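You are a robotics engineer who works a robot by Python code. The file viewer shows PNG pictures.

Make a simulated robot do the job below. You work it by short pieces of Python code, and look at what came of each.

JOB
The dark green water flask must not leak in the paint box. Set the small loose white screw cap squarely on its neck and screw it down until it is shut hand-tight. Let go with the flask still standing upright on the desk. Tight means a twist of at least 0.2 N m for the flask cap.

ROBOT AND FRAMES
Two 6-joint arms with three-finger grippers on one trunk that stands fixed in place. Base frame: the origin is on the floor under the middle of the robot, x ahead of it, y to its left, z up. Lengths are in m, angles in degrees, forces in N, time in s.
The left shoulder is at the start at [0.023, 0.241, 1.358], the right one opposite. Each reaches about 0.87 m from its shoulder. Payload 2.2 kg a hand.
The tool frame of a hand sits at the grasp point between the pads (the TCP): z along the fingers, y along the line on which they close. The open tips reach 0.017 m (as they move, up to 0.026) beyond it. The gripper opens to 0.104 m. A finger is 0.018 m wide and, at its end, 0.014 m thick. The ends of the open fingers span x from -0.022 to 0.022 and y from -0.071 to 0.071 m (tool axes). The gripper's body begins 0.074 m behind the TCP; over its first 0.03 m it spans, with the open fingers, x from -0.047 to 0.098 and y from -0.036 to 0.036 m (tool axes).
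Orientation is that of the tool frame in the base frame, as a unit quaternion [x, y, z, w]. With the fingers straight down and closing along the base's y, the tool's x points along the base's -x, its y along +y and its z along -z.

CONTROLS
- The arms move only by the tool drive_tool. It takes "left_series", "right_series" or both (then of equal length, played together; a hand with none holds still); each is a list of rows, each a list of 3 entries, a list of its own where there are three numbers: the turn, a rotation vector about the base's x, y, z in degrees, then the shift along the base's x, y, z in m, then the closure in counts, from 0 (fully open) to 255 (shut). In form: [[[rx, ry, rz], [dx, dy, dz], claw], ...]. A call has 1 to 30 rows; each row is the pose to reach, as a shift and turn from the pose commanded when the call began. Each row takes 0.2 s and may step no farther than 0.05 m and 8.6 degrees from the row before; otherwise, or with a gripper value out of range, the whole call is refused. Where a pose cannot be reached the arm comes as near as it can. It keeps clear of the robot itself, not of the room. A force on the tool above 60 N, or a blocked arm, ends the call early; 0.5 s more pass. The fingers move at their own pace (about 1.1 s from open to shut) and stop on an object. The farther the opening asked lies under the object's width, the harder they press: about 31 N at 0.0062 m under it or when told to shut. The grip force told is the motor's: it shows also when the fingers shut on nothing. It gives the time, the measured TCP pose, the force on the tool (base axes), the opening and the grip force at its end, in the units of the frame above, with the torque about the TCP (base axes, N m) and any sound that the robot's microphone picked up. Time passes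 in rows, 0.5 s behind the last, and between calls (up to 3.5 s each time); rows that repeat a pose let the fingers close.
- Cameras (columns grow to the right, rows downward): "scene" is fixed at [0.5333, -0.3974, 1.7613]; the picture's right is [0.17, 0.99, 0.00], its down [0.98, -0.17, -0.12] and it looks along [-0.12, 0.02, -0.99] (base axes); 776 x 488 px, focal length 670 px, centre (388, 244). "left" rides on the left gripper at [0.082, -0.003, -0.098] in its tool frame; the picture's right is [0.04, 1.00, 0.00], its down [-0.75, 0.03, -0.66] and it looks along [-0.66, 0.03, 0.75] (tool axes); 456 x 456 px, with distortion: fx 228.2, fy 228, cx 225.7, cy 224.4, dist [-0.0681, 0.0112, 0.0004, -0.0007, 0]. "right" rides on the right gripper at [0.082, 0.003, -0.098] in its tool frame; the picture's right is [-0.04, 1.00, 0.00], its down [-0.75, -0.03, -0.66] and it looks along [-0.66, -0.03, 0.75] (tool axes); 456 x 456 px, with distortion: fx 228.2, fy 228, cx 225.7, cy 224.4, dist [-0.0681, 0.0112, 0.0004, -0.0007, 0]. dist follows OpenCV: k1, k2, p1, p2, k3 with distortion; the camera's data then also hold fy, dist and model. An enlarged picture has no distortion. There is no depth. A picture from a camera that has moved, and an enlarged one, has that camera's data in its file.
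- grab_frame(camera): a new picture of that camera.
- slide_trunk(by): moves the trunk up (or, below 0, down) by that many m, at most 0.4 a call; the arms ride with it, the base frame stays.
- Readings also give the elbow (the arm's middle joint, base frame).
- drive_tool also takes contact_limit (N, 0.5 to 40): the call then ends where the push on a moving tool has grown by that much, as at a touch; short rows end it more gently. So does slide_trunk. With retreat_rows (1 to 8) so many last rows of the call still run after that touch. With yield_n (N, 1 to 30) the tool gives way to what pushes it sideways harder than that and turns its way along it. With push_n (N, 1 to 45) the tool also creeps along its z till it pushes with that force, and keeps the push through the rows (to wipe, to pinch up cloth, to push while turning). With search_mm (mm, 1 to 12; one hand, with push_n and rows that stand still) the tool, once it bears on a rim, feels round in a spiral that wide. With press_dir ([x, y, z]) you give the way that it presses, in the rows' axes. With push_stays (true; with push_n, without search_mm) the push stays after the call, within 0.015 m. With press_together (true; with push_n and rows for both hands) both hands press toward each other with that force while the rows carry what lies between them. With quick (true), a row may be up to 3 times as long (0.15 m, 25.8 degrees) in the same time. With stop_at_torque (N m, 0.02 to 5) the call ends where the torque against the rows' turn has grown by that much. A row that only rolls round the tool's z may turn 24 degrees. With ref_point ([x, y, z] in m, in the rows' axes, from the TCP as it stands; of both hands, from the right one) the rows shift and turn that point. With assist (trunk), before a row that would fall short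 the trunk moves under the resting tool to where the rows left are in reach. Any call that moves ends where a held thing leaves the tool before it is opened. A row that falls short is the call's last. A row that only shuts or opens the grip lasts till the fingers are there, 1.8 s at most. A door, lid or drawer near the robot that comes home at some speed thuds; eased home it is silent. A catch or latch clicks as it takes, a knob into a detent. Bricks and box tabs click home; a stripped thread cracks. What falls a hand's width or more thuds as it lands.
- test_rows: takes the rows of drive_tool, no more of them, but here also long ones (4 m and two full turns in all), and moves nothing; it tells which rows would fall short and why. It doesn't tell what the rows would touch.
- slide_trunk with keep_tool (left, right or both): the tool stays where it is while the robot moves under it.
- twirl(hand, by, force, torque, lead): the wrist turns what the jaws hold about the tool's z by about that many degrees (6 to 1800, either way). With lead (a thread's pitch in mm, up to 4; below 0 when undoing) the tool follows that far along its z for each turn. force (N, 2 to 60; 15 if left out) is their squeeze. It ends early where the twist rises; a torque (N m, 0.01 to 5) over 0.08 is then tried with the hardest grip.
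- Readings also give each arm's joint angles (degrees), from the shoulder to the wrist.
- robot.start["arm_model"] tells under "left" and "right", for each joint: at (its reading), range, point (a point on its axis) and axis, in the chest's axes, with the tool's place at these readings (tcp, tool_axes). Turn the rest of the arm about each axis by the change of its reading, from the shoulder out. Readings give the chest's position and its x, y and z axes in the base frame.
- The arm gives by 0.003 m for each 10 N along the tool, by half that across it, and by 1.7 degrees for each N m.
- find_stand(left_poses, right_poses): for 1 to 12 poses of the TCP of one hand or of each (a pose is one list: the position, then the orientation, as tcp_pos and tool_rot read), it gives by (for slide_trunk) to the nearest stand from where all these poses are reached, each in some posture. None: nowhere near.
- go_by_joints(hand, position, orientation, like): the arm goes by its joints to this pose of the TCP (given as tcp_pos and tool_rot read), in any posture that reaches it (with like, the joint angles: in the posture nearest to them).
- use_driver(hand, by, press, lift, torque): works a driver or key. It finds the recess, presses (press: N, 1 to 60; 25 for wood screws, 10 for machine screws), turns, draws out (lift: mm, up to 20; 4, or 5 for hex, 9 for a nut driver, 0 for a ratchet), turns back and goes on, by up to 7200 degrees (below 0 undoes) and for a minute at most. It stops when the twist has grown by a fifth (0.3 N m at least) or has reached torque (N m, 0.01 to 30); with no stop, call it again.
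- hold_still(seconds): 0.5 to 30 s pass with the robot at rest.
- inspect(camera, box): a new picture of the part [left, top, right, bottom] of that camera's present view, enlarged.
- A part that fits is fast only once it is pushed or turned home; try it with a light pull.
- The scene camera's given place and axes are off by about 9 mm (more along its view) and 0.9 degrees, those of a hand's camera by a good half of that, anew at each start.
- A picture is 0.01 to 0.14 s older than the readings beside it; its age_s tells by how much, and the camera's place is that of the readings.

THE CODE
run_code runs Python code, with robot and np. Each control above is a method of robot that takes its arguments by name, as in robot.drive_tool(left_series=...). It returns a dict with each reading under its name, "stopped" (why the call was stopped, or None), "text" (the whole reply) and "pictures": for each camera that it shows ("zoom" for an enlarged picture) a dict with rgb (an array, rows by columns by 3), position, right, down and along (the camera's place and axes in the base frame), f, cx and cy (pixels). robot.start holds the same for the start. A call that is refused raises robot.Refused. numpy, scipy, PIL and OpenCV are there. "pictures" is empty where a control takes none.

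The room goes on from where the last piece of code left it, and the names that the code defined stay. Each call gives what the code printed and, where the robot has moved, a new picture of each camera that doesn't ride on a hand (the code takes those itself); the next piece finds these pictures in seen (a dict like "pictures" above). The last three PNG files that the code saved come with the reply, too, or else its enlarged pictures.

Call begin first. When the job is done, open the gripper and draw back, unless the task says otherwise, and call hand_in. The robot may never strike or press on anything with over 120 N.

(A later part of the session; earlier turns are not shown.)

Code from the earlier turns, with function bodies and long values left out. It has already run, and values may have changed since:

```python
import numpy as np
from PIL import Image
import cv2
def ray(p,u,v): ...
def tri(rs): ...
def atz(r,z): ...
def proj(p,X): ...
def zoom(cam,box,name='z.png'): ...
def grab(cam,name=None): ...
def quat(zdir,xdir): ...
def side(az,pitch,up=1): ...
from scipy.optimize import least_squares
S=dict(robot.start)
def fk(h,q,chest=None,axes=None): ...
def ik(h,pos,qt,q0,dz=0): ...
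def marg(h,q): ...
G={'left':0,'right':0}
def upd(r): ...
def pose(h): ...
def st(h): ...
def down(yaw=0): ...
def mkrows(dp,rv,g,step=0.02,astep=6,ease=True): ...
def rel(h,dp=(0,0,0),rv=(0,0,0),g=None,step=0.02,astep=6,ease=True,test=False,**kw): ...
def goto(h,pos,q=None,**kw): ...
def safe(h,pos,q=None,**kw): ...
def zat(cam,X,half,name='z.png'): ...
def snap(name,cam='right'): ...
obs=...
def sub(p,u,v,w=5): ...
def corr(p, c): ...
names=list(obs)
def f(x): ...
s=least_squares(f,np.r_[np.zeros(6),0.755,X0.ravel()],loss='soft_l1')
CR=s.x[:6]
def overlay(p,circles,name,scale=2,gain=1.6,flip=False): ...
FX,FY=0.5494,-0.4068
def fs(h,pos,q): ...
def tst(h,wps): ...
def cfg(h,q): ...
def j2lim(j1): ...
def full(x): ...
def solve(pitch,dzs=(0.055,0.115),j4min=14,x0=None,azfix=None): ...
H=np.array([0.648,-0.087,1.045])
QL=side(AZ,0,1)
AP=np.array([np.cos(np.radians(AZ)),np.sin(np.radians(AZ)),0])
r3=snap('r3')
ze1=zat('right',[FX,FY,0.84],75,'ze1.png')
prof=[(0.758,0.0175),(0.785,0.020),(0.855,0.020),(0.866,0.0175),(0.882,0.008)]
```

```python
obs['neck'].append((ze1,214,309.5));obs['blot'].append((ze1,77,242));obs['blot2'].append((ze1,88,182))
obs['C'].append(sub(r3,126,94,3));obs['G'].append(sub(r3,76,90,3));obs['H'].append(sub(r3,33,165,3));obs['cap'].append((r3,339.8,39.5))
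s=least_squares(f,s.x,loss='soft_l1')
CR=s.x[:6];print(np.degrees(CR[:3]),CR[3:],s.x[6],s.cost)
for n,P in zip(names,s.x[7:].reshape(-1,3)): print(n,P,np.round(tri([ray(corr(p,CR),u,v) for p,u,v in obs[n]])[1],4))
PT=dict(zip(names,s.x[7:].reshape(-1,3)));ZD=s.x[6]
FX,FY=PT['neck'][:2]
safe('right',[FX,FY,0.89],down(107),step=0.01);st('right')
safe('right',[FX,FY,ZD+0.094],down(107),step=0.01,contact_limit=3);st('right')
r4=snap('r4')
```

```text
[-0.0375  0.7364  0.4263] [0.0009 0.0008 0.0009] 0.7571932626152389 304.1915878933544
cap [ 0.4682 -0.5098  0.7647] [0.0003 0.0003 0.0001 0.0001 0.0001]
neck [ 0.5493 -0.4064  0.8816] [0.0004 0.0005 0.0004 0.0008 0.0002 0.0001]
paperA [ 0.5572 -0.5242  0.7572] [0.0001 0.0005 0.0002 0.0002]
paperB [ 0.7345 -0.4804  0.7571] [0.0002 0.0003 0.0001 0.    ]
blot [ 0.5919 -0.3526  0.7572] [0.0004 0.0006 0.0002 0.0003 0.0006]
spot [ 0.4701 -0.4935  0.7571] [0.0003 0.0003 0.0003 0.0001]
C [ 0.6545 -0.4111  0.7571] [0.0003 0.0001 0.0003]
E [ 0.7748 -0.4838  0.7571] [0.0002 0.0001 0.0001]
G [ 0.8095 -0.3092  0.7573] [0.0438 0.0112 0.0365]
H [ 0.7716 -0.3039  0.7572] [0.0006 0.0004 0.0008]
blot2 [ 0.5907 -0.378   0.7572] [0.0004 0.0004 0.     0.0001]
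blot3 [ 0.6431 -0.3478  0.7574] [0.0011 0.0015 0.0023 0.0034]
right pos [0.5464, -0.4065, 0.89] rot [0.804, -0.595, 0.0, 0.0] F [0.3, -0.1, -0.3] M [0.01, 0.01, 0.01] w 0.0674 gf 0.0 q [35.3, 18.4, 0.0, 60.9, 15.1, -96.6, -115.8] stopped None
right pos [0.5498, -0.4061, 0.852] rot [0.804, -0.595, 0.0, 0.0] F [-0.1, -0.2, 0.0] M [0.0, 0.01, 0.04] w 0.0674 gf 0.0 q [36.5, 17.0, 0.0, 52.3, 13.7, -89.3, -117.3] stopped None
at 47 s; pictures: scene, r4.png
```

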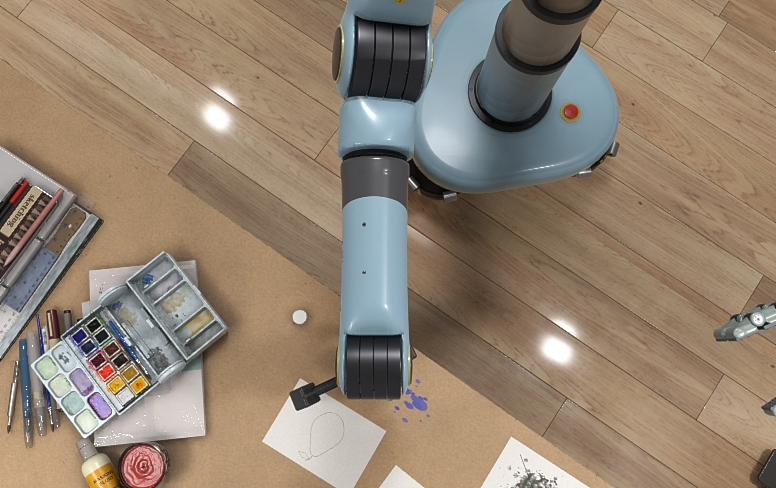

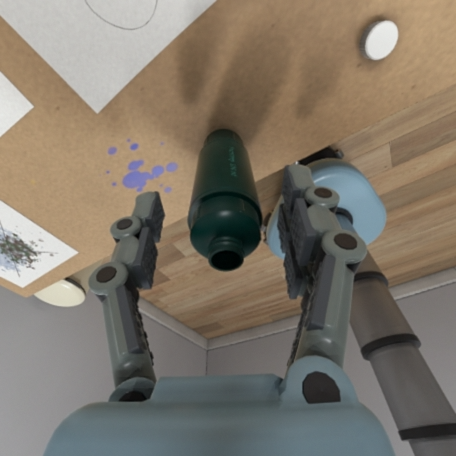

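```python
obs['G'].pop()
def grip(h,g,n=1):
    G[h]=g
    return upd(robot.drive_tool(**{h+'_series':[[[0,0,0],[0,0,0],int(g)]]*n}))
r0=upd(robot.hold_still(seconds=1));st('right')
grip('right',140);st('right')
grip('right',171,3);st('right')
PICK=pose('right')
r5=snap('r5')
```

```text
right pos [0.5498, -0.4062, 0.8522] rot [0.804, -0.595, 0.0, 0.0] F [-0.1, 0.6, 0.4] M [0.0, -0.04, 0.02] w 0.0674 gf 0.1 q [36.4, 17.0, 0.0, 52.4, 13.7, -89.4, -117.3] stopped None
right pos [0.5495, -0.4066, 0.8521] rot [0.804, -0.594, -0.002, -0.003] F [0.4, 0.2, 0.6] M [0.02, -0.02, 0.01] w 0.0469 gf 0.0 q [36.4, 17.2, 0.0, 52.3, 14.4, -89.3, -117.4] stopped None
right pos [0.549, -0.4063, 0.8506] rot [0.804, -0.594, -0.003, -0.003] F [0.2, 0.6, -1.0] M [0.0, 0.0, 0.0] w 0.0394 gf 18.3 q [36.5, 17.2, 0.0, 52.0, 14.4, -89.3, -117.5] stopped None
at 50 s; pictures: scene, r5.png
```

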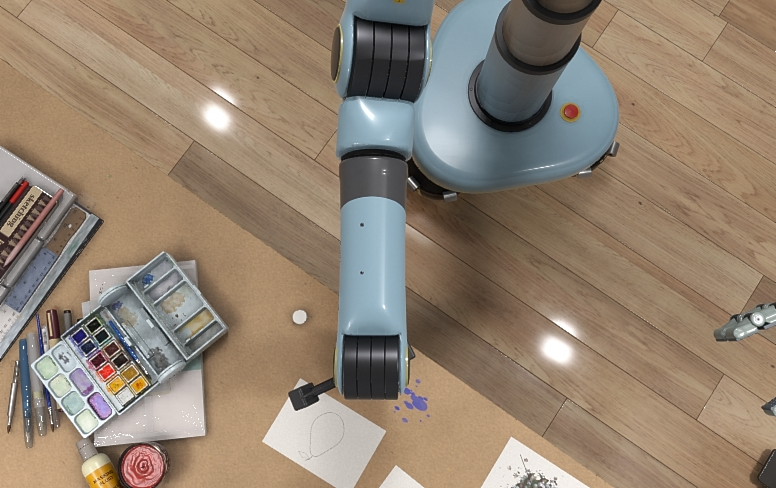

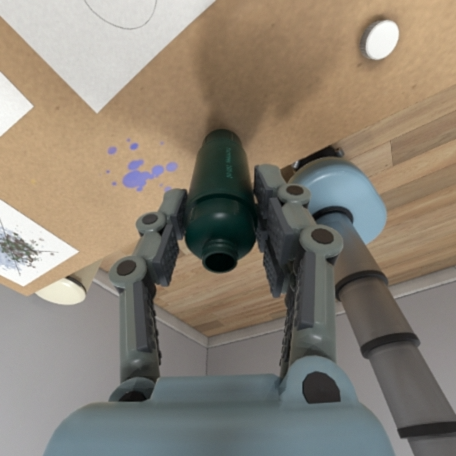

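```python
rel('right',[0,0,0.02],step=0.006);upd(robot.hold_still(seconds=1));st('right')
r6=snap('r6')
p,Rc=pose('right')
zf=zat('right',p+[0,0,-0.01],75,'zf.png')
z0=ZD+p[2]-PICK[0][2]
profh=[(0,0.0175),(0.027,0.020),(0.097,0.020),(0.108,0.0175),(0.1244,0.008)]
overlay(corr(zf,CR),[((p[0],p[1],z0+z),r) for z,r in profh],'o1.png',flip=True)
l3=snap('l3','left')
zl=zat('left',p+[0,0,-0.03],38,'zl.png')
```

```text
right pos [0.5522, -0.4075, 0.8709] rot [0.804, -0.594, -0.003, -0.003] F [0.3, 0.2, -1.6] M [-0.04, -0.02, -0.04] w 0.0394 gf 18.3 q [36.4, 17.8, 0.0, 55.7, 14.8, -92.8, -116.9] stopped None
at 52 s; pictures: scene, o1.png, l3.png, zl.png
```

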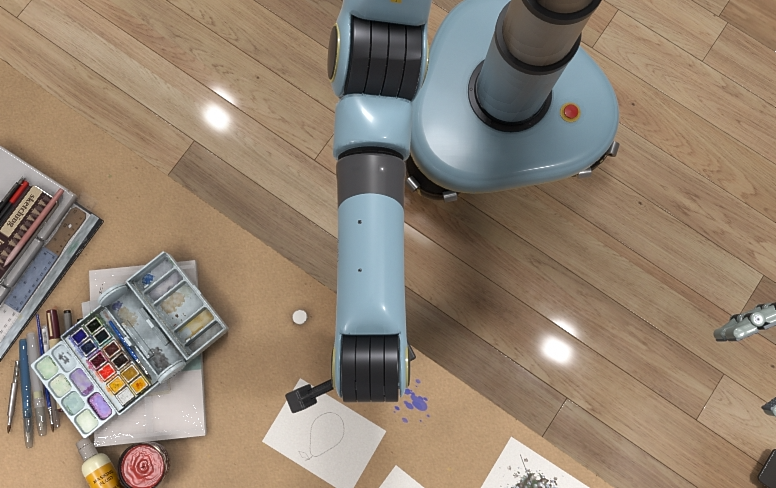

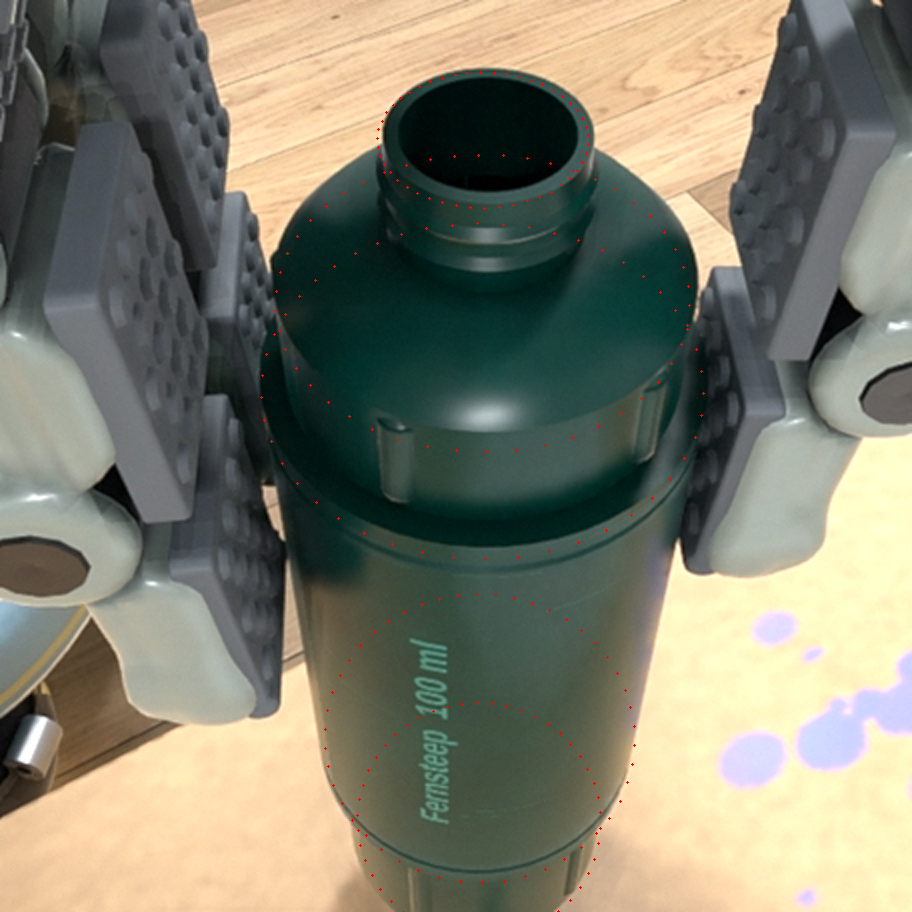

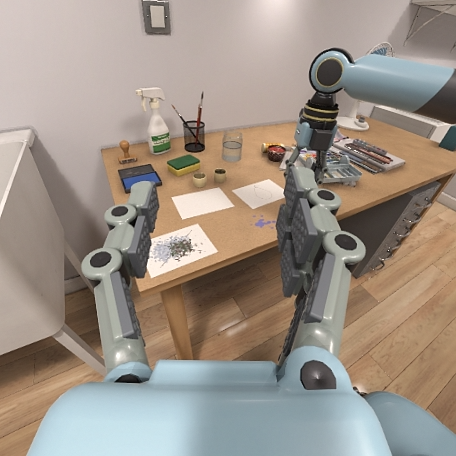

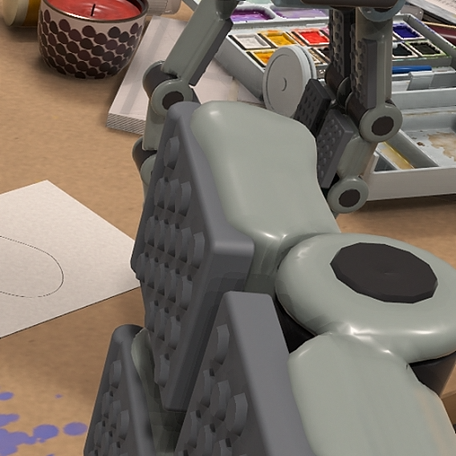

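```python
safe('right',[0.56,-0.39,0.93],down(107),step=0.012)
safe('right',H+[0,0,0.052],down(107),step=0.018);upd(robot.hold_still(seconds=1));st('right')
l4=snap('l4','left');r7=snap('r7')
```

```text
right pos [0.6471, -0.0855, 1.0969] rot [0.803, -0.596, 0.003, -0.001] F [0.1, -0.2, -0.7] M [0.0, 0.0, -0.01] w 0.0394 gf 18.5 q [67.8, -14.8, 0.0, 39.3, -6.2, -106.7, -95.1] stopped None
at 62 s; pictures: scene, l4.png, r7.png
```

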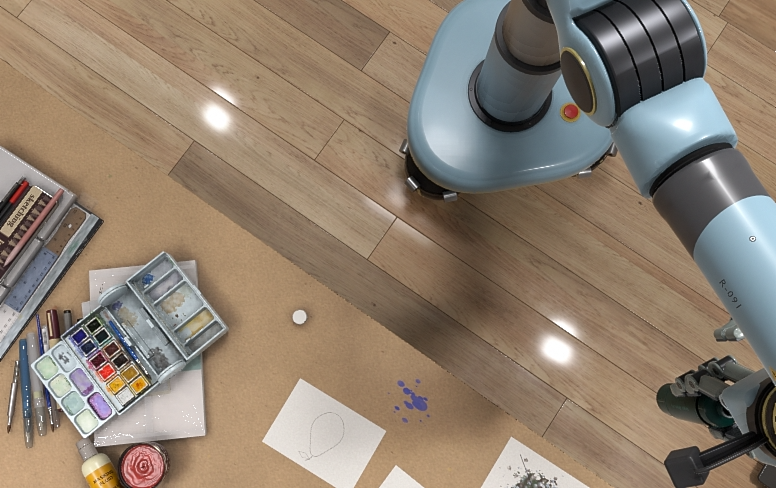

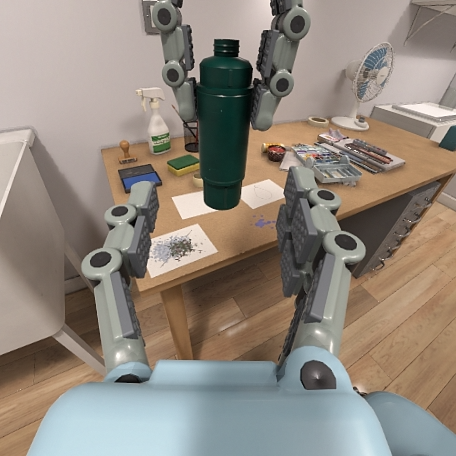

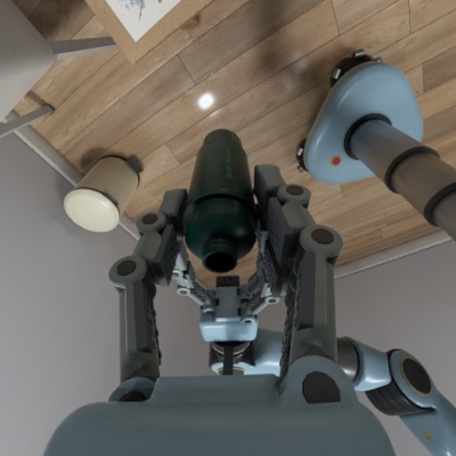

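```python
pr,_=pose('right')
HL=np.array([pr[0],pr[1],pr[2]-0.052])-0.010*AP
safe('left',HL-0.03*AP,QL,step=0.012,contact_limit=3);st('left')
safe('left',HL,QL,step=0.012,contact_limit=3);st('left');print(HL)
l5=snap('l5','left');r8=snap('r8')
def mark(p,pts,name,scale=2,gain=1.4):
    im=cv2.resize(np.clip(p['rgb'].astype(float)*gain,0,255).astype(np.uint8),None,fx=scale,fy=scale,interpolation=cv2.INTER_CUBIC)
    for P in pts:
        u,v=proj(p,P);cv2.circle(im,(int(round((u+.5)*scale-.5)),int(round((v+.5)*scale-.5))),2,(255,0,0),-1)
    Image.fromarray(im).save(name)
pl,Rl=pose('left');w=S['left_gripper_width']/2
mark(l5,[pl+Rl.apply([x,y,z]) for x,y in ((0.009,-w),(0.022,w)) for z in (-0.01,0,0.01,0.02)]+[[pr[0],pr[1],pl[2]+z] for z in (-0.04,0,0.083)],'o1.png')
```

```text
left pos [0.6359, -0.0474, 1.0446] rot [0.571, -0.42, 0.567, 0.42] F [0.0, -0.1, -1.0] M [-0.01, 0.01, 0.01] w 0.0708 gf 0.0 q [40.0, -8.4, 0.0, 45.6, 85.3, -67.2, 85.1] stopped None
left pos [0.6444, -0.0751, 1.0449] rot [0.567, -0.422, 0.57, 0.42] F [-0.7, 0.2, 0.0] M [0.03, -0.03, 0.0] w 0.0708 gf 0.0 q [43.8, -10.7, 0.0, 38.2, 86.1, -64.9, 80.7] stopped None
[ 0.6442 -0.0759  1.0449]
at 66 s; pictures: scene, l5.png, r8.png, o1.png
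```

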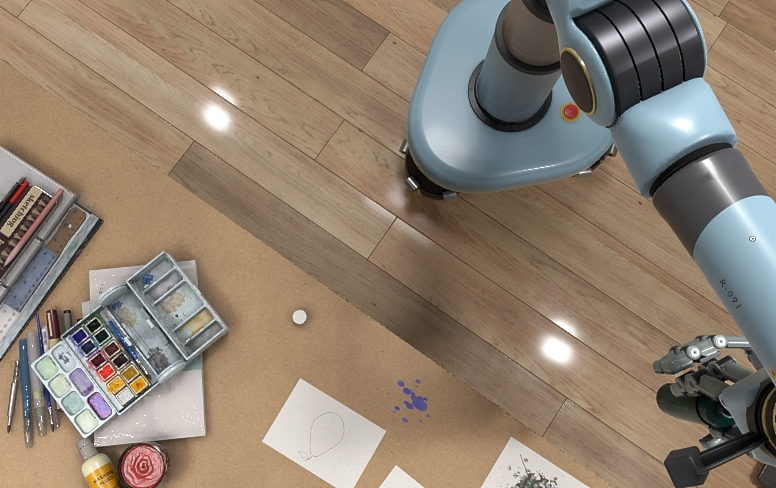

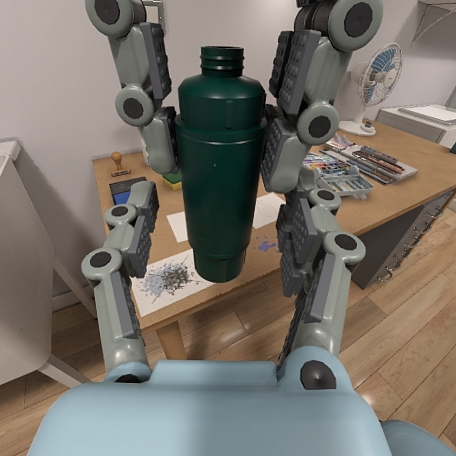

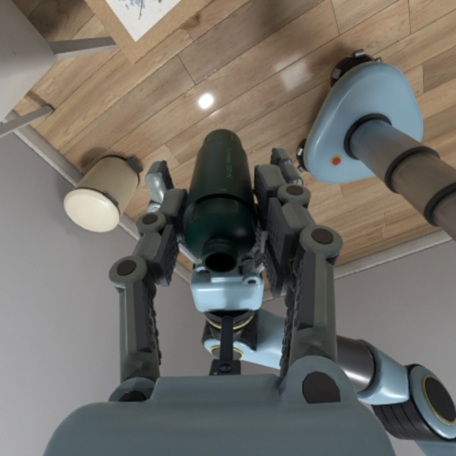

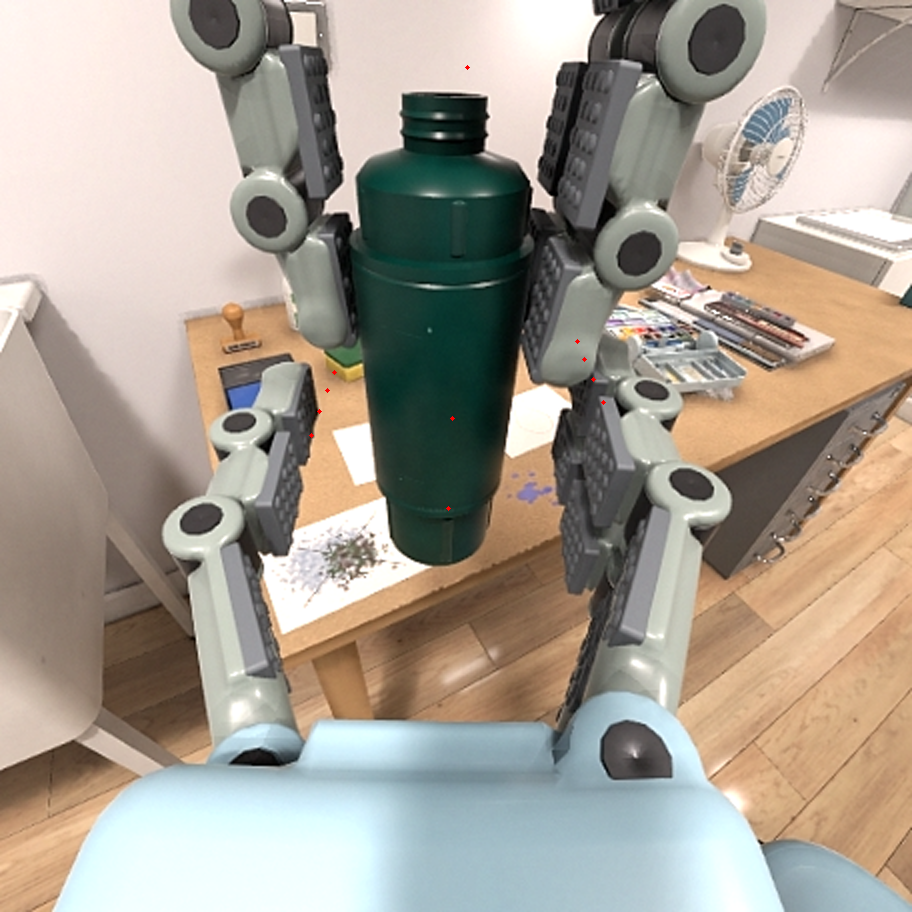

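```python
grip('left',145,2);st('left');st('right')
l6=snap('l6','left')
grip('left',180,4);st('left');st('right')
l7=snap('l7','left');r9=snap('r9')
```

```text
left pos [0.6449, -0.076, 1.0457] rot [0.567, -0.422, 0.569, 0.421] F [-0.7, 0.6, 0.1] M [-0.03, 0.01, -0.02] w 0.0447 gf 0.0 q [44.0, -10.7, 0.0, 37.9, 86.2, -64.9, 80.6] stopped None
right pos [0.6471, -0.0856, 1.0969] rot [0.803, -0.596, 0.003, -0.001] F [0.1, 0.6, -0.8] M [0.03, -0.03, -0.01] w 0.0394 gf 18.6 q [67.8, -14.8, 0.0, 39.3, -6.2, -106.7, -95.1] stopped None
left pos [0.6434, -0.0742, 1.0452] rot [0.568, -0.42, 0.569, 0.421] F [-0.9, -0.4, 1.5] M [-0.03, 0.08, -0.01] w 0.038 gf 30.2 q [43.7, -10.7, 0.0, 38.4, 86.1, -64.9, 81.1] stopped None
right pos [0.6474, -0.0853, 1.0968] rot [0.804, -0.595, 0.0, 0.0] F [1.9, 1.0, -2.0] M [0.02, -0.09, 0.0] w 0.0394 gf 18.4 q [68.3, -14.7, 0.0, 38.4, -5.7, -106.5, -95.0] stopped None
at 68 s; pictures: scene, l6.png, l7.png, r9.png
```

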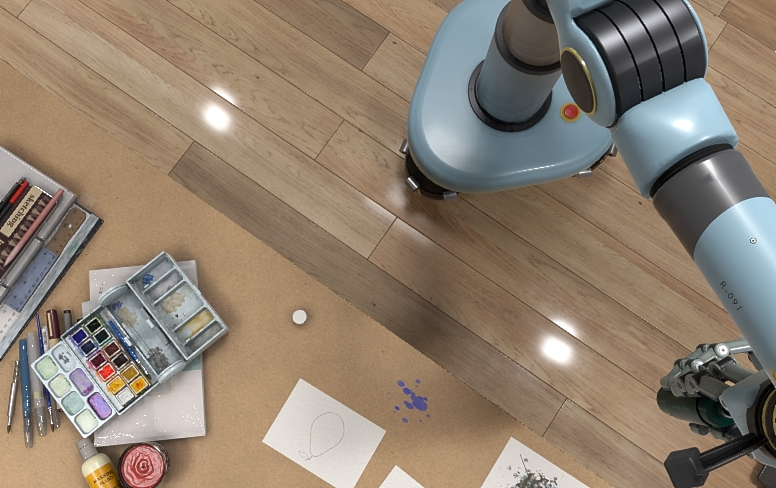

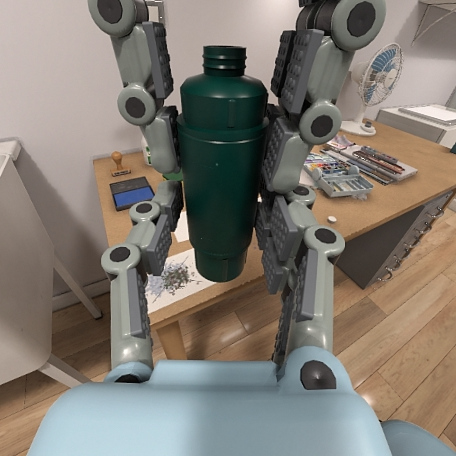

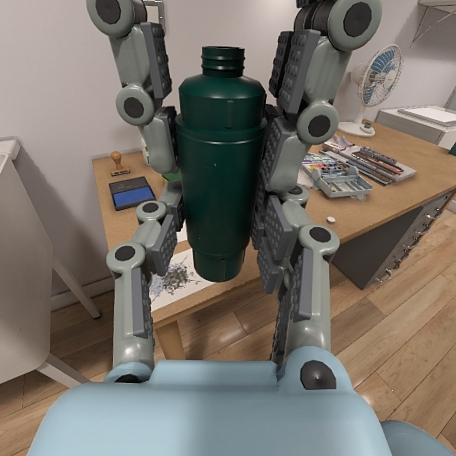

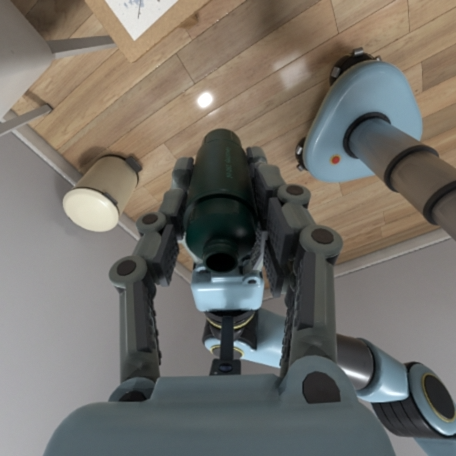

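```python
HAND_R=pose('right');HAND_L=pose('left')
grip('right',130,3);st('left');st('right')
l8=snap('l8','left')
safe('right',HAND_R[0]+[0,0,0.065],down(107),step=0.012,contact_limit=4);st('right');st('left')
l9=snap('l9','left');r10=snap('r10')
```

```text
left pos [0.6435, -0.0741, 1.0448] rot [0.567, -0.421, 0.569, 0.422] F [0.1, -0.1, 0.4] M [0.01, -0.03, -0.03] w 0.038 gf 30.2 q [43.7, -10.6, 0.0, 38.3, 86.1, -64.9, 81.0] stopped None
right pos [0.6484, -0.0876, 1.0959] rot [0.804, -0.595, -0.001, -0.001] F [0.4, 0.1, -0.6] M [0.03, -0.04, 0.01] w 0.0508 gf 0.1 q [68.4, -14.6, 0.0, 38.2, -5.7, -106.5, -95.0] stopped None
right pos [0.6456, -0.0832, 1.1616] rot [0.804, -0.595, 0.0, -0.002] F [0.9, 0.0, 0.2] M [0.01, 0.03, 0.02] w 0.0508 gf 0.0 q [73.9, -15.0, 0.0, 39.1, -4.6, -112.8, -94.4] stopped None
left pos [0.6438, -0.0737, 1.0461] rot [0.568, -0.421, 0.569, 0.421] F [-0.5, 0.1, 0.0] M [0.04, 0.0, -0.02] w 0.038 gf 29.9 q [43.9, -10.6, 0.0, 38.0, 86.2, -64.9, 80.8] stopped None
at 73 s; pictures: scene, l8.png, l9.png, r10.png
```

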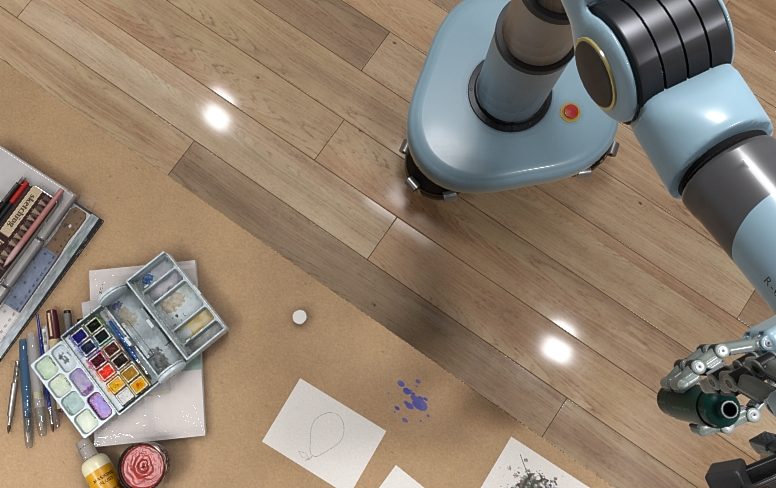

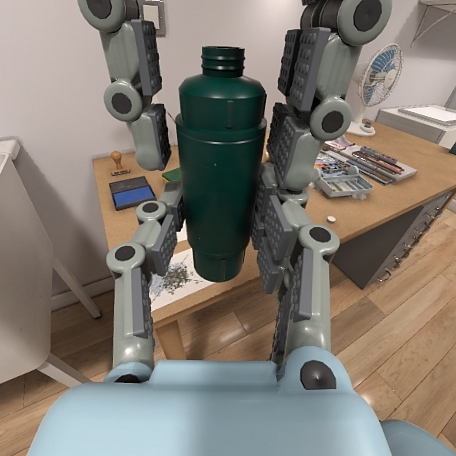

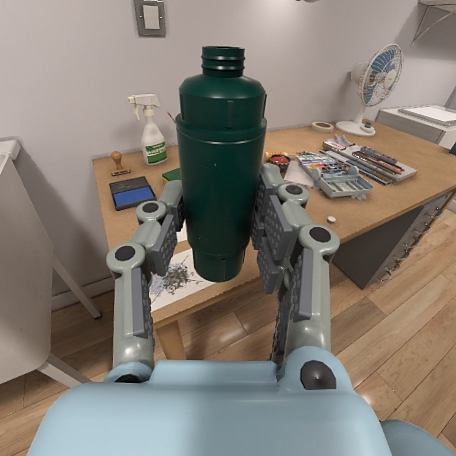

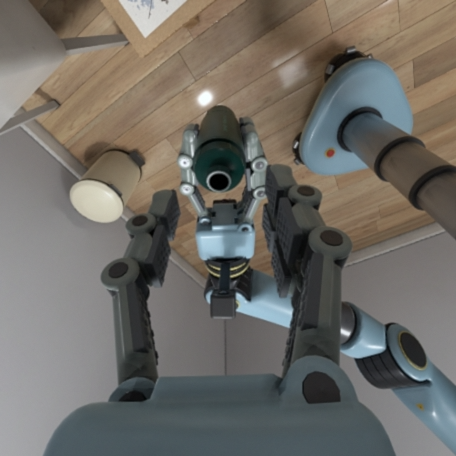

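```python
p,_=pose('right')
safe('right',p+0.09*AP+[0,0,-0.005],down(107),step=0.02)
CP=PT['cap'].copy()
G['right']=160
safe('right',[CP[0]+0.02,CP[1]+0.02,0.88],down(107),step=0.03)
safe('right',[CP[0],CP[1],0.81],down(107),step=0.015);st('right');st('left')
r11=snap('r11')
zg=zat('right',CP,45,'zg.png')
overlay(corr(zg,CR),[((CP[0],CP[1],z),0.0105) for z in (ZD,CP[2])],'o1.png',gain=1.2,flip=True)
```

```text
NOT MOVED: right hand would fall short: row 8, 9, 10, 11 (row 8: joint 5 at its end (1 is at the shoulder); short by 0.025 m and 0.0 degrees; another posture of the arm reaches the last pose; with assist the robot looks for a place from which the rows are in reach)
Traceback (most recent call last):
  File "code33", line 6, in <module>
    safe('right',[CP[0]+0.02,CP[1]+0.02,0.88],down(107),step=0.03)
    ~~~~^^^^^^^^^^^^^^^^^^^^^^^^^^^^^^^^^^^^^^^^^^^^^^^^^^^^^^^^^^
  File "code8", line 8, in safe
    print('NOT MOVED:',t); raise RuntimeError('unreachable')
                           ^^^^^^^^^^^^^^^^^^^^^^^^^^^^^^^^^
RuntimeError: unreachable
at 74 s; pictures: scene
```

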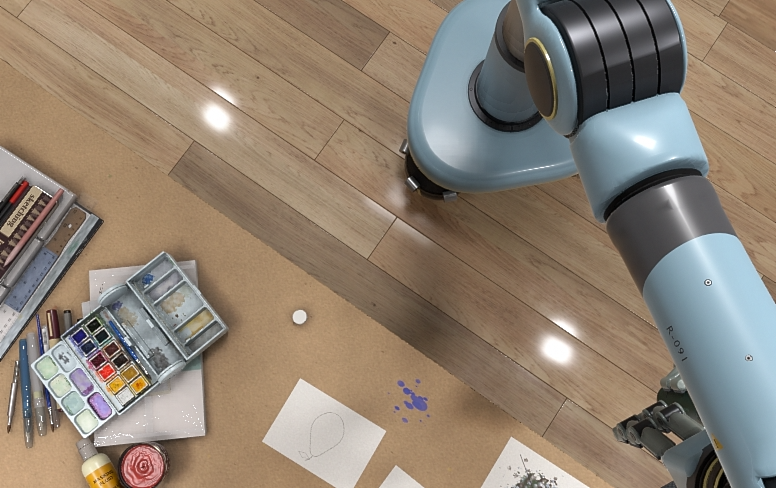

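```python
safe('right',[0.58,-0.36,0.94],down(107),step=0.03)
safe('right',[CP[0]+0.01,CP[1]+0.01,0.86],down(107),step=0.03)
safe('right',[CP[0],CP[1],0.81],down(107),step=0.015);st('right');st('left')
r11=snap('r11')
zg=zat('right',CP,45,'zg.png')
overlay(corr(zg,CR),[((CP[0],CP[1],z),0.0105) for z in (ZD,CP[2])],'o1.png',gain=1.2,flip=True)
```

```text
right pos [0.4696, -0.5106, 0.8084] rot [0.804, -0.594, -0.002, 0.003] F [-0.2, 0.0, 0.0] M [0.01, 0.01, -0.01] w 0.0389 gf 0.0 q [25.3, 29.1, 0.0, 54.8, 26.2, -83.4, -123.4] stopped None
left pos [0.6437, -0.0738, 1.0461] rot [0.568, -0.42, 0.569, 0.421] F [-0.3, 0.5, 0.4] M [0.04, 0.03, -0.01] w 0.038 gf 30.1 q [43.9, -10.6, 0.0, 38.0, 86.2, -64.9, 80.8] stopped None
at 82 s; pictures: scene, r11.png, zg.png, o1.png
```

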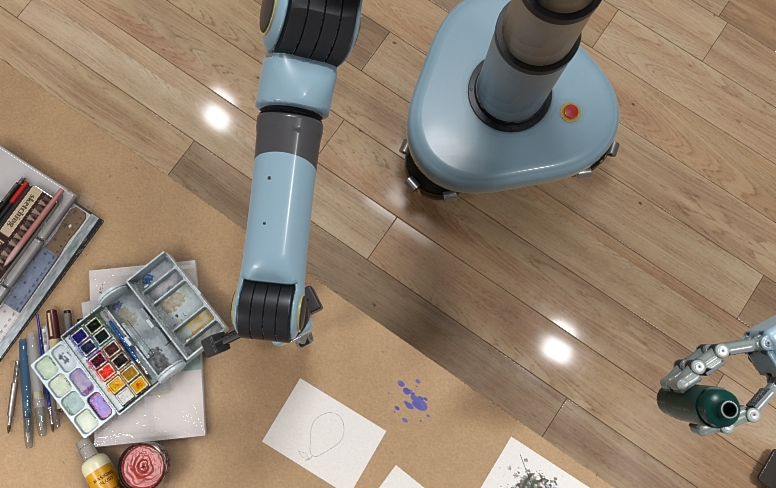

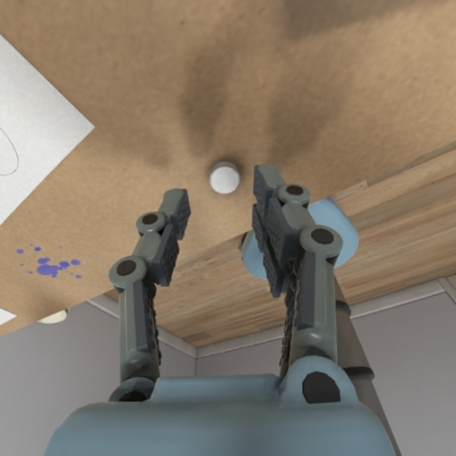

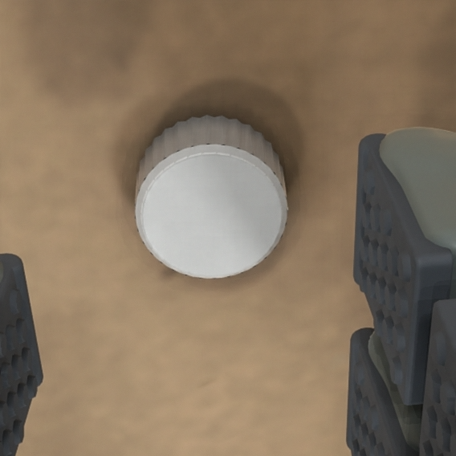

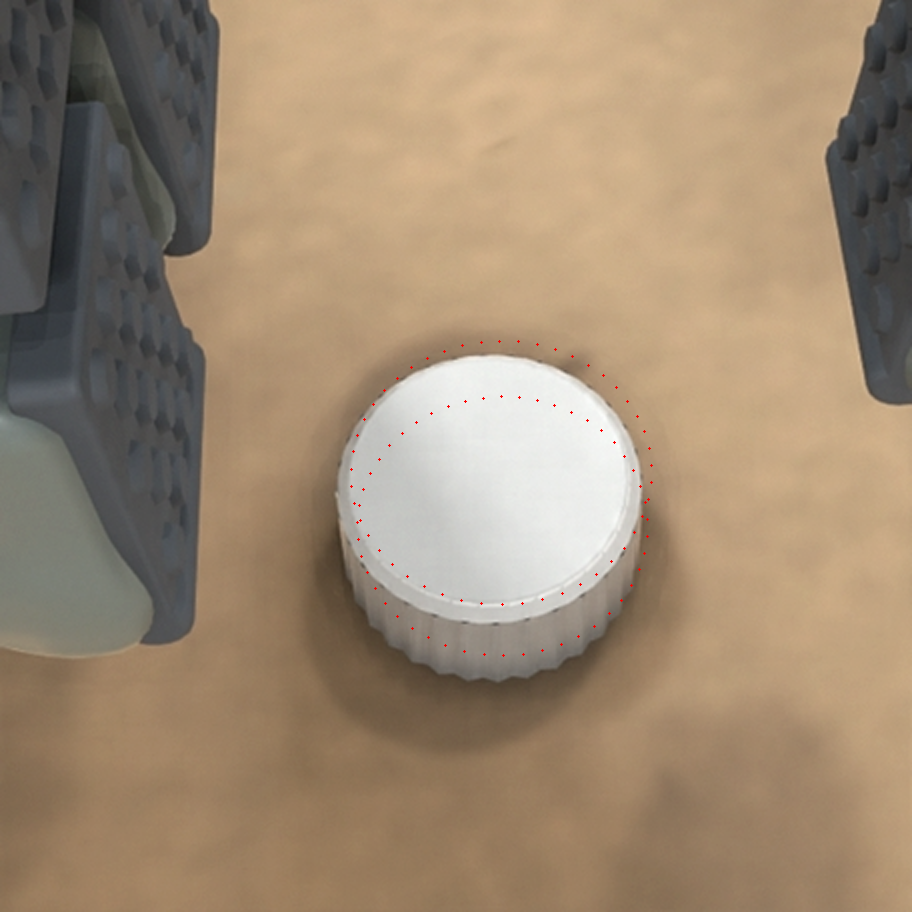

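```python
C1=atz(ray(corr(zg,CR),211.5,211),0.765);print(C1)
G['right']=175
safe('right',[C1[0],C1[1],0.795],down(107),step=0.006);st('right')
p,_=pose('right')
r=rel('right',[C1[0]-p[0],C1[1]-p[1],0],ease=False);st('right')
r=rel('right',[0,0,-0.02],step=0.001,ease=False,contact_limit=2.5);print(r['text'])
r12=snap('r12')
zh=zat('right',C1,45,'zh.png')
```

```text
[ 0.4678 -0.5119  0.765 ]
right pos [0.4681, -0.5112, 0.7969] rot [0.805, -0.594, 0.001, 0.002] F [-1.2, -0.1, -0.6] M [-0.01, -0.02, -0.02] w 0.033 gf 0.0 q [25.3, 28.7, 0.0, 52.4, 26.0, -80.8, -124.3] stopped None
right pos [0.4678, -0.5131, 0.7948] rot [0.802, -0.598, 0.001, 0.0] F [-0.2, 0.1, 0.2] M [0.02, -0.01, -0.02] w 0.033 gf 0.1 q [25.2, 28.8, 0.0, 52.5, 26.2, -80.7, -123.8] stopped None
time_s: 88.1
left_tcp_pos: [0.6437, -0.0738, 1.0461]
left_tool_rot: [0.568, -0.421, 0.569, 0.421]
left_contact_force: [0.1, 0.1, -0.1]
left_moment: [0.01, 0.01, 0.03]
left_gripper_width: 0.038
left_gripper_force: 29.8
left_joint angles: [43.9, -10.6, 0.0, 38.0, 86.2, -64.9, 80.8]
left_elbow: [0.2756, 0.1776, 1.1176]
right_tcp_pos: [0.4685, -0.5123, 0.7759]
right_tool_rot: [0.802, -0.598, 0.002, 0.0]
right_contact_force: [1.1, 0.1, 0.3]
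right_moment: [0.03, 0.05, -0.02]
right_gripper_width: 0.033
right_gripper_force: 0.0
right_joint angles: [26.9, 27.6, 0.0, 46.7, 25.1, -76.8, -125.6]
right_elbow: [0.1819, -0.3996, 1.0861]
right joints allow a turn about the tool's z of: [290.0, -40.0]
trunk travel left (down, up): [-0.54, 0.202]
chest position: [0.004, 0.0001, 1.3459]
chest axes: [[0.9999, 0.0, -0.0124], [0.0, 1.0, 0.0002], [0.0124, -0.0002, 0.9999]]
at 88 s; pictures: scene, r12.png, zh.png
```

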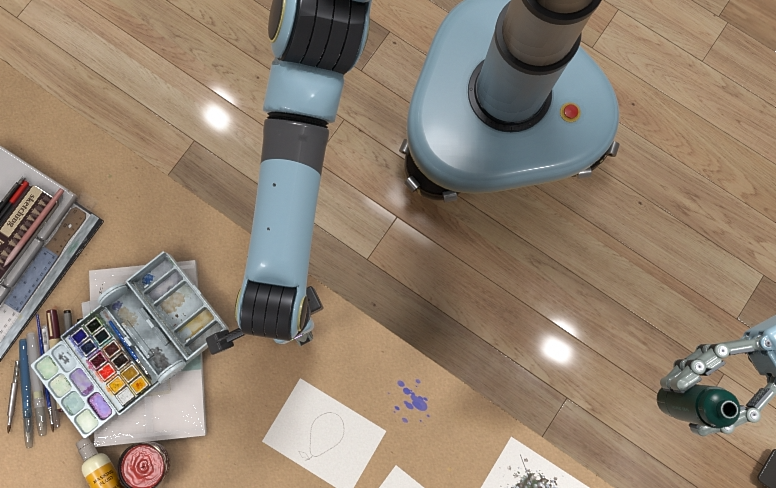

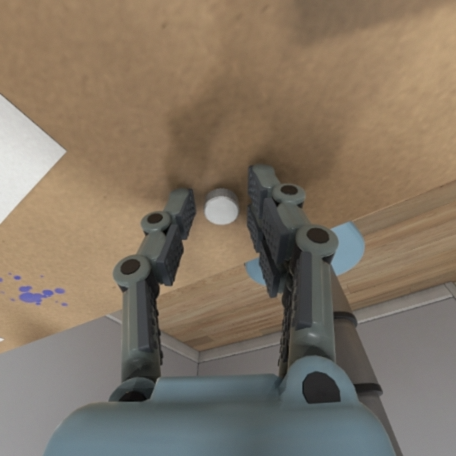

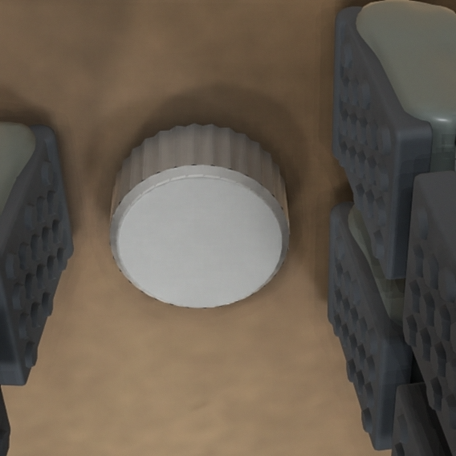

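```python
r=rel('right',[0,0,-0.010],step=0.0005,ease=False,contact_limit=2.5);st('right');print(r['text'].split('\n')[-6:])
zh=zat('right',C1,45,'zh.png')
```

```text
STOPPED stopped in row 3 (right hand): the force on the tool changed by as much as was asked; the commanded pose now lies on the row's line, as far along as the tool got
right pos [0.4681, -0.5121, 0.7759] rot [0.802, -0.598, 0.002, 0.0] F [0.5, -0.9, 1.1] M [0.02, 0.0, 0.0] w 0.033 gf 0.0 q [26.8, 27.6, 0.0, 46.8, 25.1, -76.9, -125.5] stopped stopped in row 3 (right hand): the force on the tool changed by as much as was asked; the commanded pose now lies on the row's line, as far along as the tool got
['right_elbow: [0.1833, -0.4, 1.0866]', "right joints allow a turn about the tool's z of: [290.0, -40.0]", 'trunk travel left (down, up): [-0.538, 0.204]', 'chest position: [0.0039, 0.0002, 1.3459]', 'chest axes: [[0.9999, 0.0, -0.0124], [0.0, 1.0, 0.0001], [0.0124, -0.0001, 0.9999]]', "stopped in row 3 (right hand): the force on the tool changed by as much as was asked; the commanded pose now lies on the row's line, as far along as the tool got"]
at 89 s; pictures: scene, zh.png
```

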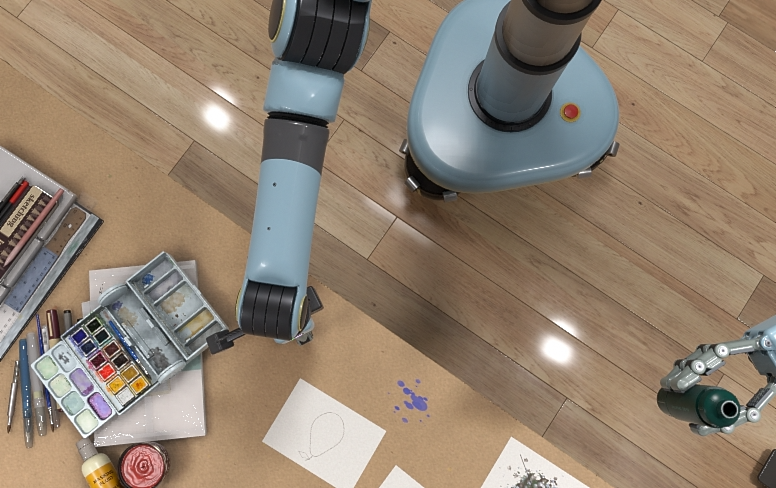

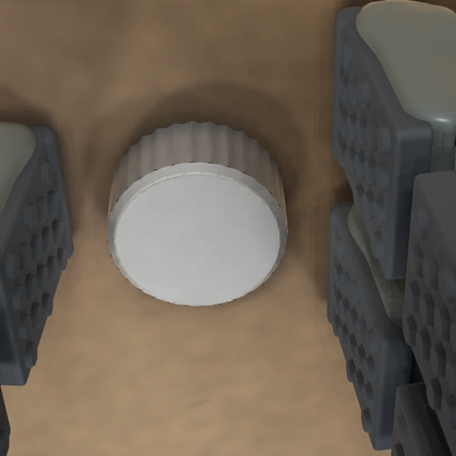

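```python
r=rel('right',[0,0,-0.008],step=0.0005,ease=False,contact_limit=5);st('right')
upd(robot.hold_still(seconds=0.5));st('right')
```

```text
STOPPED stopped in row 7 (right hand): the force on the tool changed by as much as was asked; the commanded pose now lies on the row's line, as far along as the tool got
right pos [0.4685, -0.512, 0.7758] rot [0.802, -0.598, 0.001, 0.0] F [-0.6, 0.7, 2.4] M [0.02, 0.04, -0.04] w 0.033 gf 0.5 q [27.0, 27.6, 0.0, 46.4, 25.0, -76.8, -125.6] stopped stopped in row 7 (right hand): the force on the tool changed by as much as was asked; the commanded pose now lies on the row's line, as far along as the tool got
right pos [0.4685, -0.512, 0.7758] rot [0.802, -0.598, 0.001, 0.0] F [-0.5, 0.2, 1.1] M [0.02, 0.04, 0.02] w 0.033 gf 0.2 q [27.0, 27.6, 0.0, 46.5, 25.0, -76.8, -125.6] stopped None
at 92 s; pictures: scene
```

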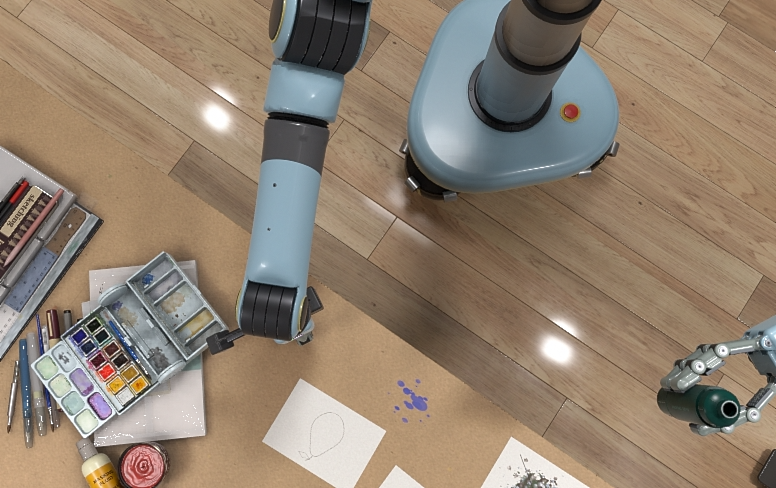

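```python
rel('right',[0,0,0.0016],ease=False);st('right')
grip('right',192,1);st('right')
grip('right',216,3);st('right')
CAPPICK=pose('right')
zi=zat('right',C1,45,'zi.png')
```

```text
right pos [0.4689, -0.5117, 0.7773] rot [0.802, -0.598, 0.001, 0.0] F [0.5, 0.4, 0.3] M [0.04, 0.04, 0.03] w 0.033 gf 0.1 q [26.9, 27.6, 0.0, 47.1, 25.1, -77.2, -125.4] stopped None
right pos [0.4676, -0.511, 0.7762] rot [0.802, -0.598, 0.001, 0.0] F [0.3, -0.1, -0.1] M [0.02, -0.02, -0.03] w 0.0261 gf 0.0 q [26.8, 27.6, 0.0, 47.1, 25.1, -77.1, -125.4] stopped None
right pos [0.4677, -0.5096, 0.7768] rot [0.802, -0.598, 0.001, 0.0] F [0.2, 0.4, -0.2] M [-0.01, 0.04, -0.03] w 0.0214 gf 18.1 q [26.9, 27.5, 0.0, 47.1, 25.0, -77.3, -125.4] stopped None
at 94 s; pictures: scene, zi.png
```

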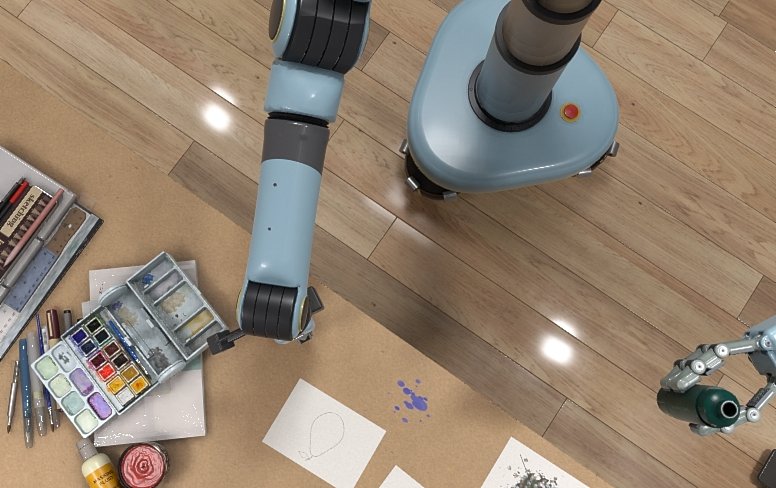

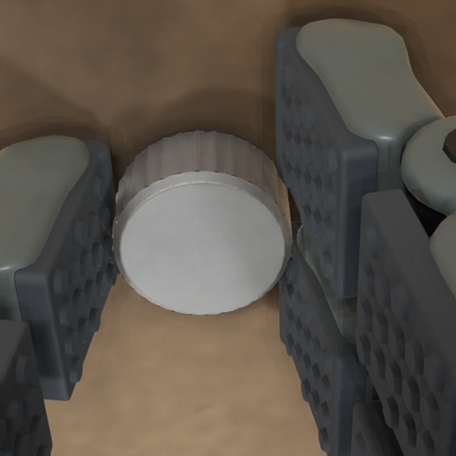

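```python
grip('right',235,2);st('right')
CAPPICK=pose('right')
rel('right',[0,0,0.04],step=0.008);st('right')
p,Rc=pose('right')
zj=zat('right',p+[0,0,-0.012],40,'zj.png');zj['tcp']=pose('right')
dz=ZD-CAPPICK[0][2]
overlay(corr(zj,CR),[((p[0],p[1],p[2]+dz+z),0.0107) for z in (0,0.008)],'o1.png',gain=1.2,flip=True)
```

```text
right pos [0.4673, -0.5096, 0.7766] rot [0.802, -0.598, 0.005, 0.0] F [0.2, 0.8, -0.1] M [0.0, 0.0, 0.0] w 0.0214 gf 30.2 q [26.2, 27.7, 0.0, 47.9, 25.3, -77.0, -125.2] stopped None
right pos [0.4669, -0.511, 0.8174] rot [0.802, -0.598, 0.003, -0.002] F [0.2, -0.6, 0.0] M [-0.02, 0.0, 0.0] w 0.0214 gf 29.0 q [23.5, 30.2, 0.0, 58.4, 27.7, -84.5, -121.9] stopped None
at 97 s; pictures: scene, zj.png, o1.png
```

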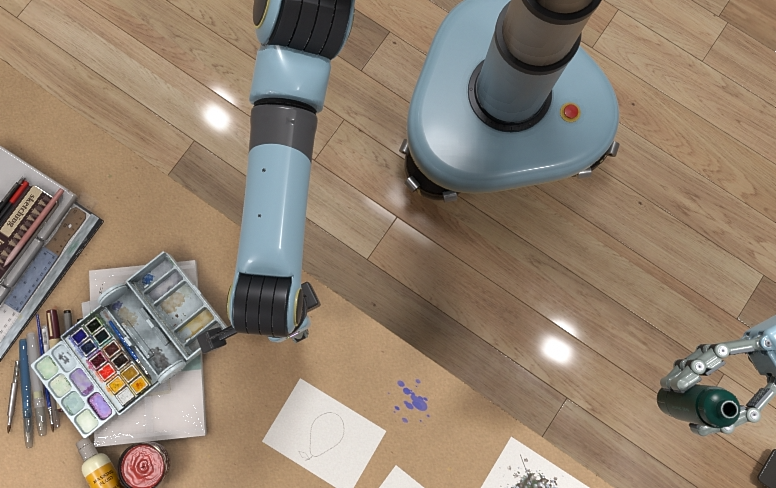

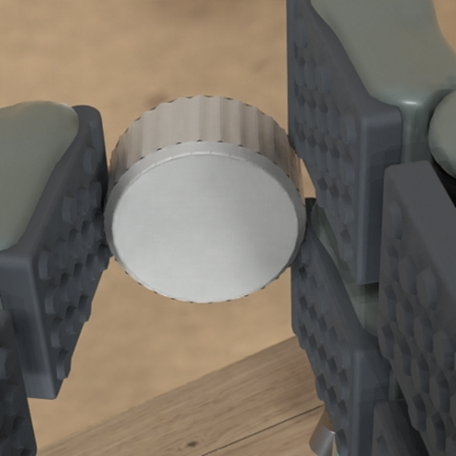

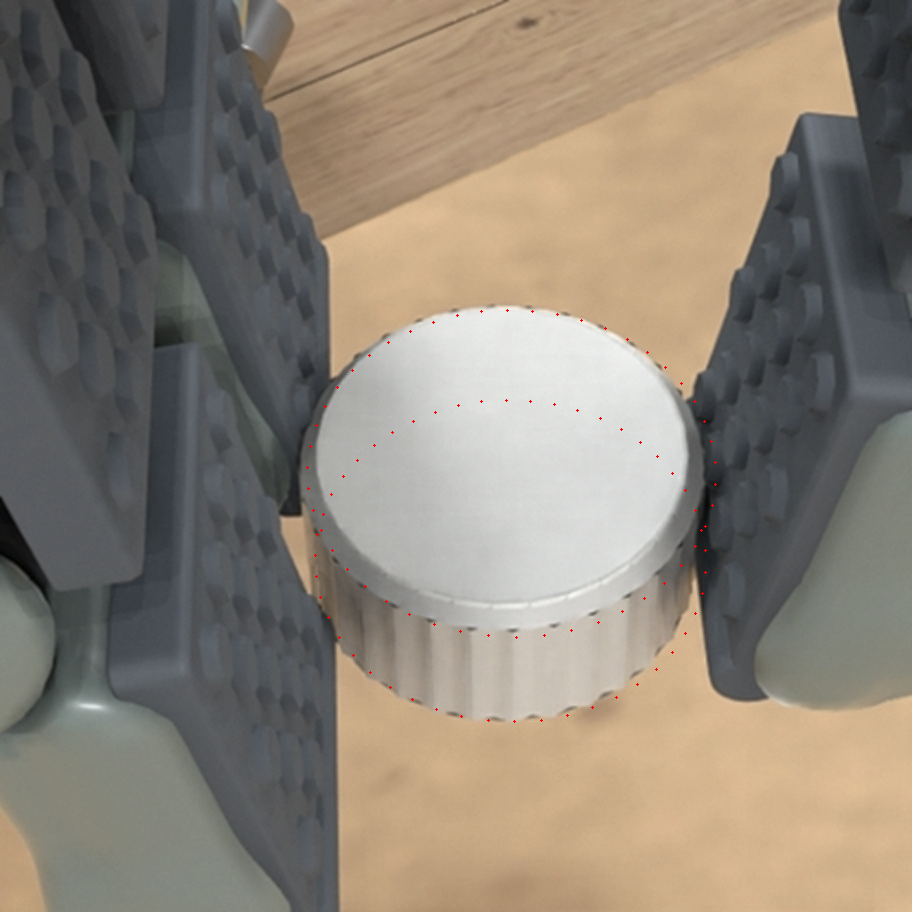

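```python
safe('right',[0.50,-0.47,0.88],down(107),step=0.03)
safe('right',[0.58,-0.36,0.94],down(107),step=0.03)
safe('right',[0.668,-0.16,1.16],down(107),step=0.03)
N0=np.array([0.6477,-0.085,1.1288])
safe('right',[N0[0],N0[1],1.162],down(107),step=0.012,contact_limit=4);st('right');st('left')
l10=snap('l10','left')
zk=zat('right',N0+[0,0,0.005],45,'zk.png');zk['tcp']=pose('right')
zl=zoom('left',[178,0,268,90],'zl.png')
```

```text
right pos [0.6462, -0.0853, 1.1612] rot [0.804, -0.594, 0.0, -0.001] F [-0.3, 0.2, 0.0] M [0.02, 0.02, -0.03] w 0.0214 gf 30.4 q [73.8, -14.8, 0.0, 39.3, -4.4, -112.8, -94.6] stopped None
left pos [0.6439, -0.0737, 1.046] rot [0.568, -0.42, 0.569, 0.421] F [0.1, 0.0, 0.0] M [-0.01, 0.0, 0.06] w 0.038 gf 29.8 q [43.9, -10.6, 0.0, 38.0, 86.2, -64.9, 80.8] stopped None
at 108 s; pictures: scene, l10.png, zk.png, zl.png
```

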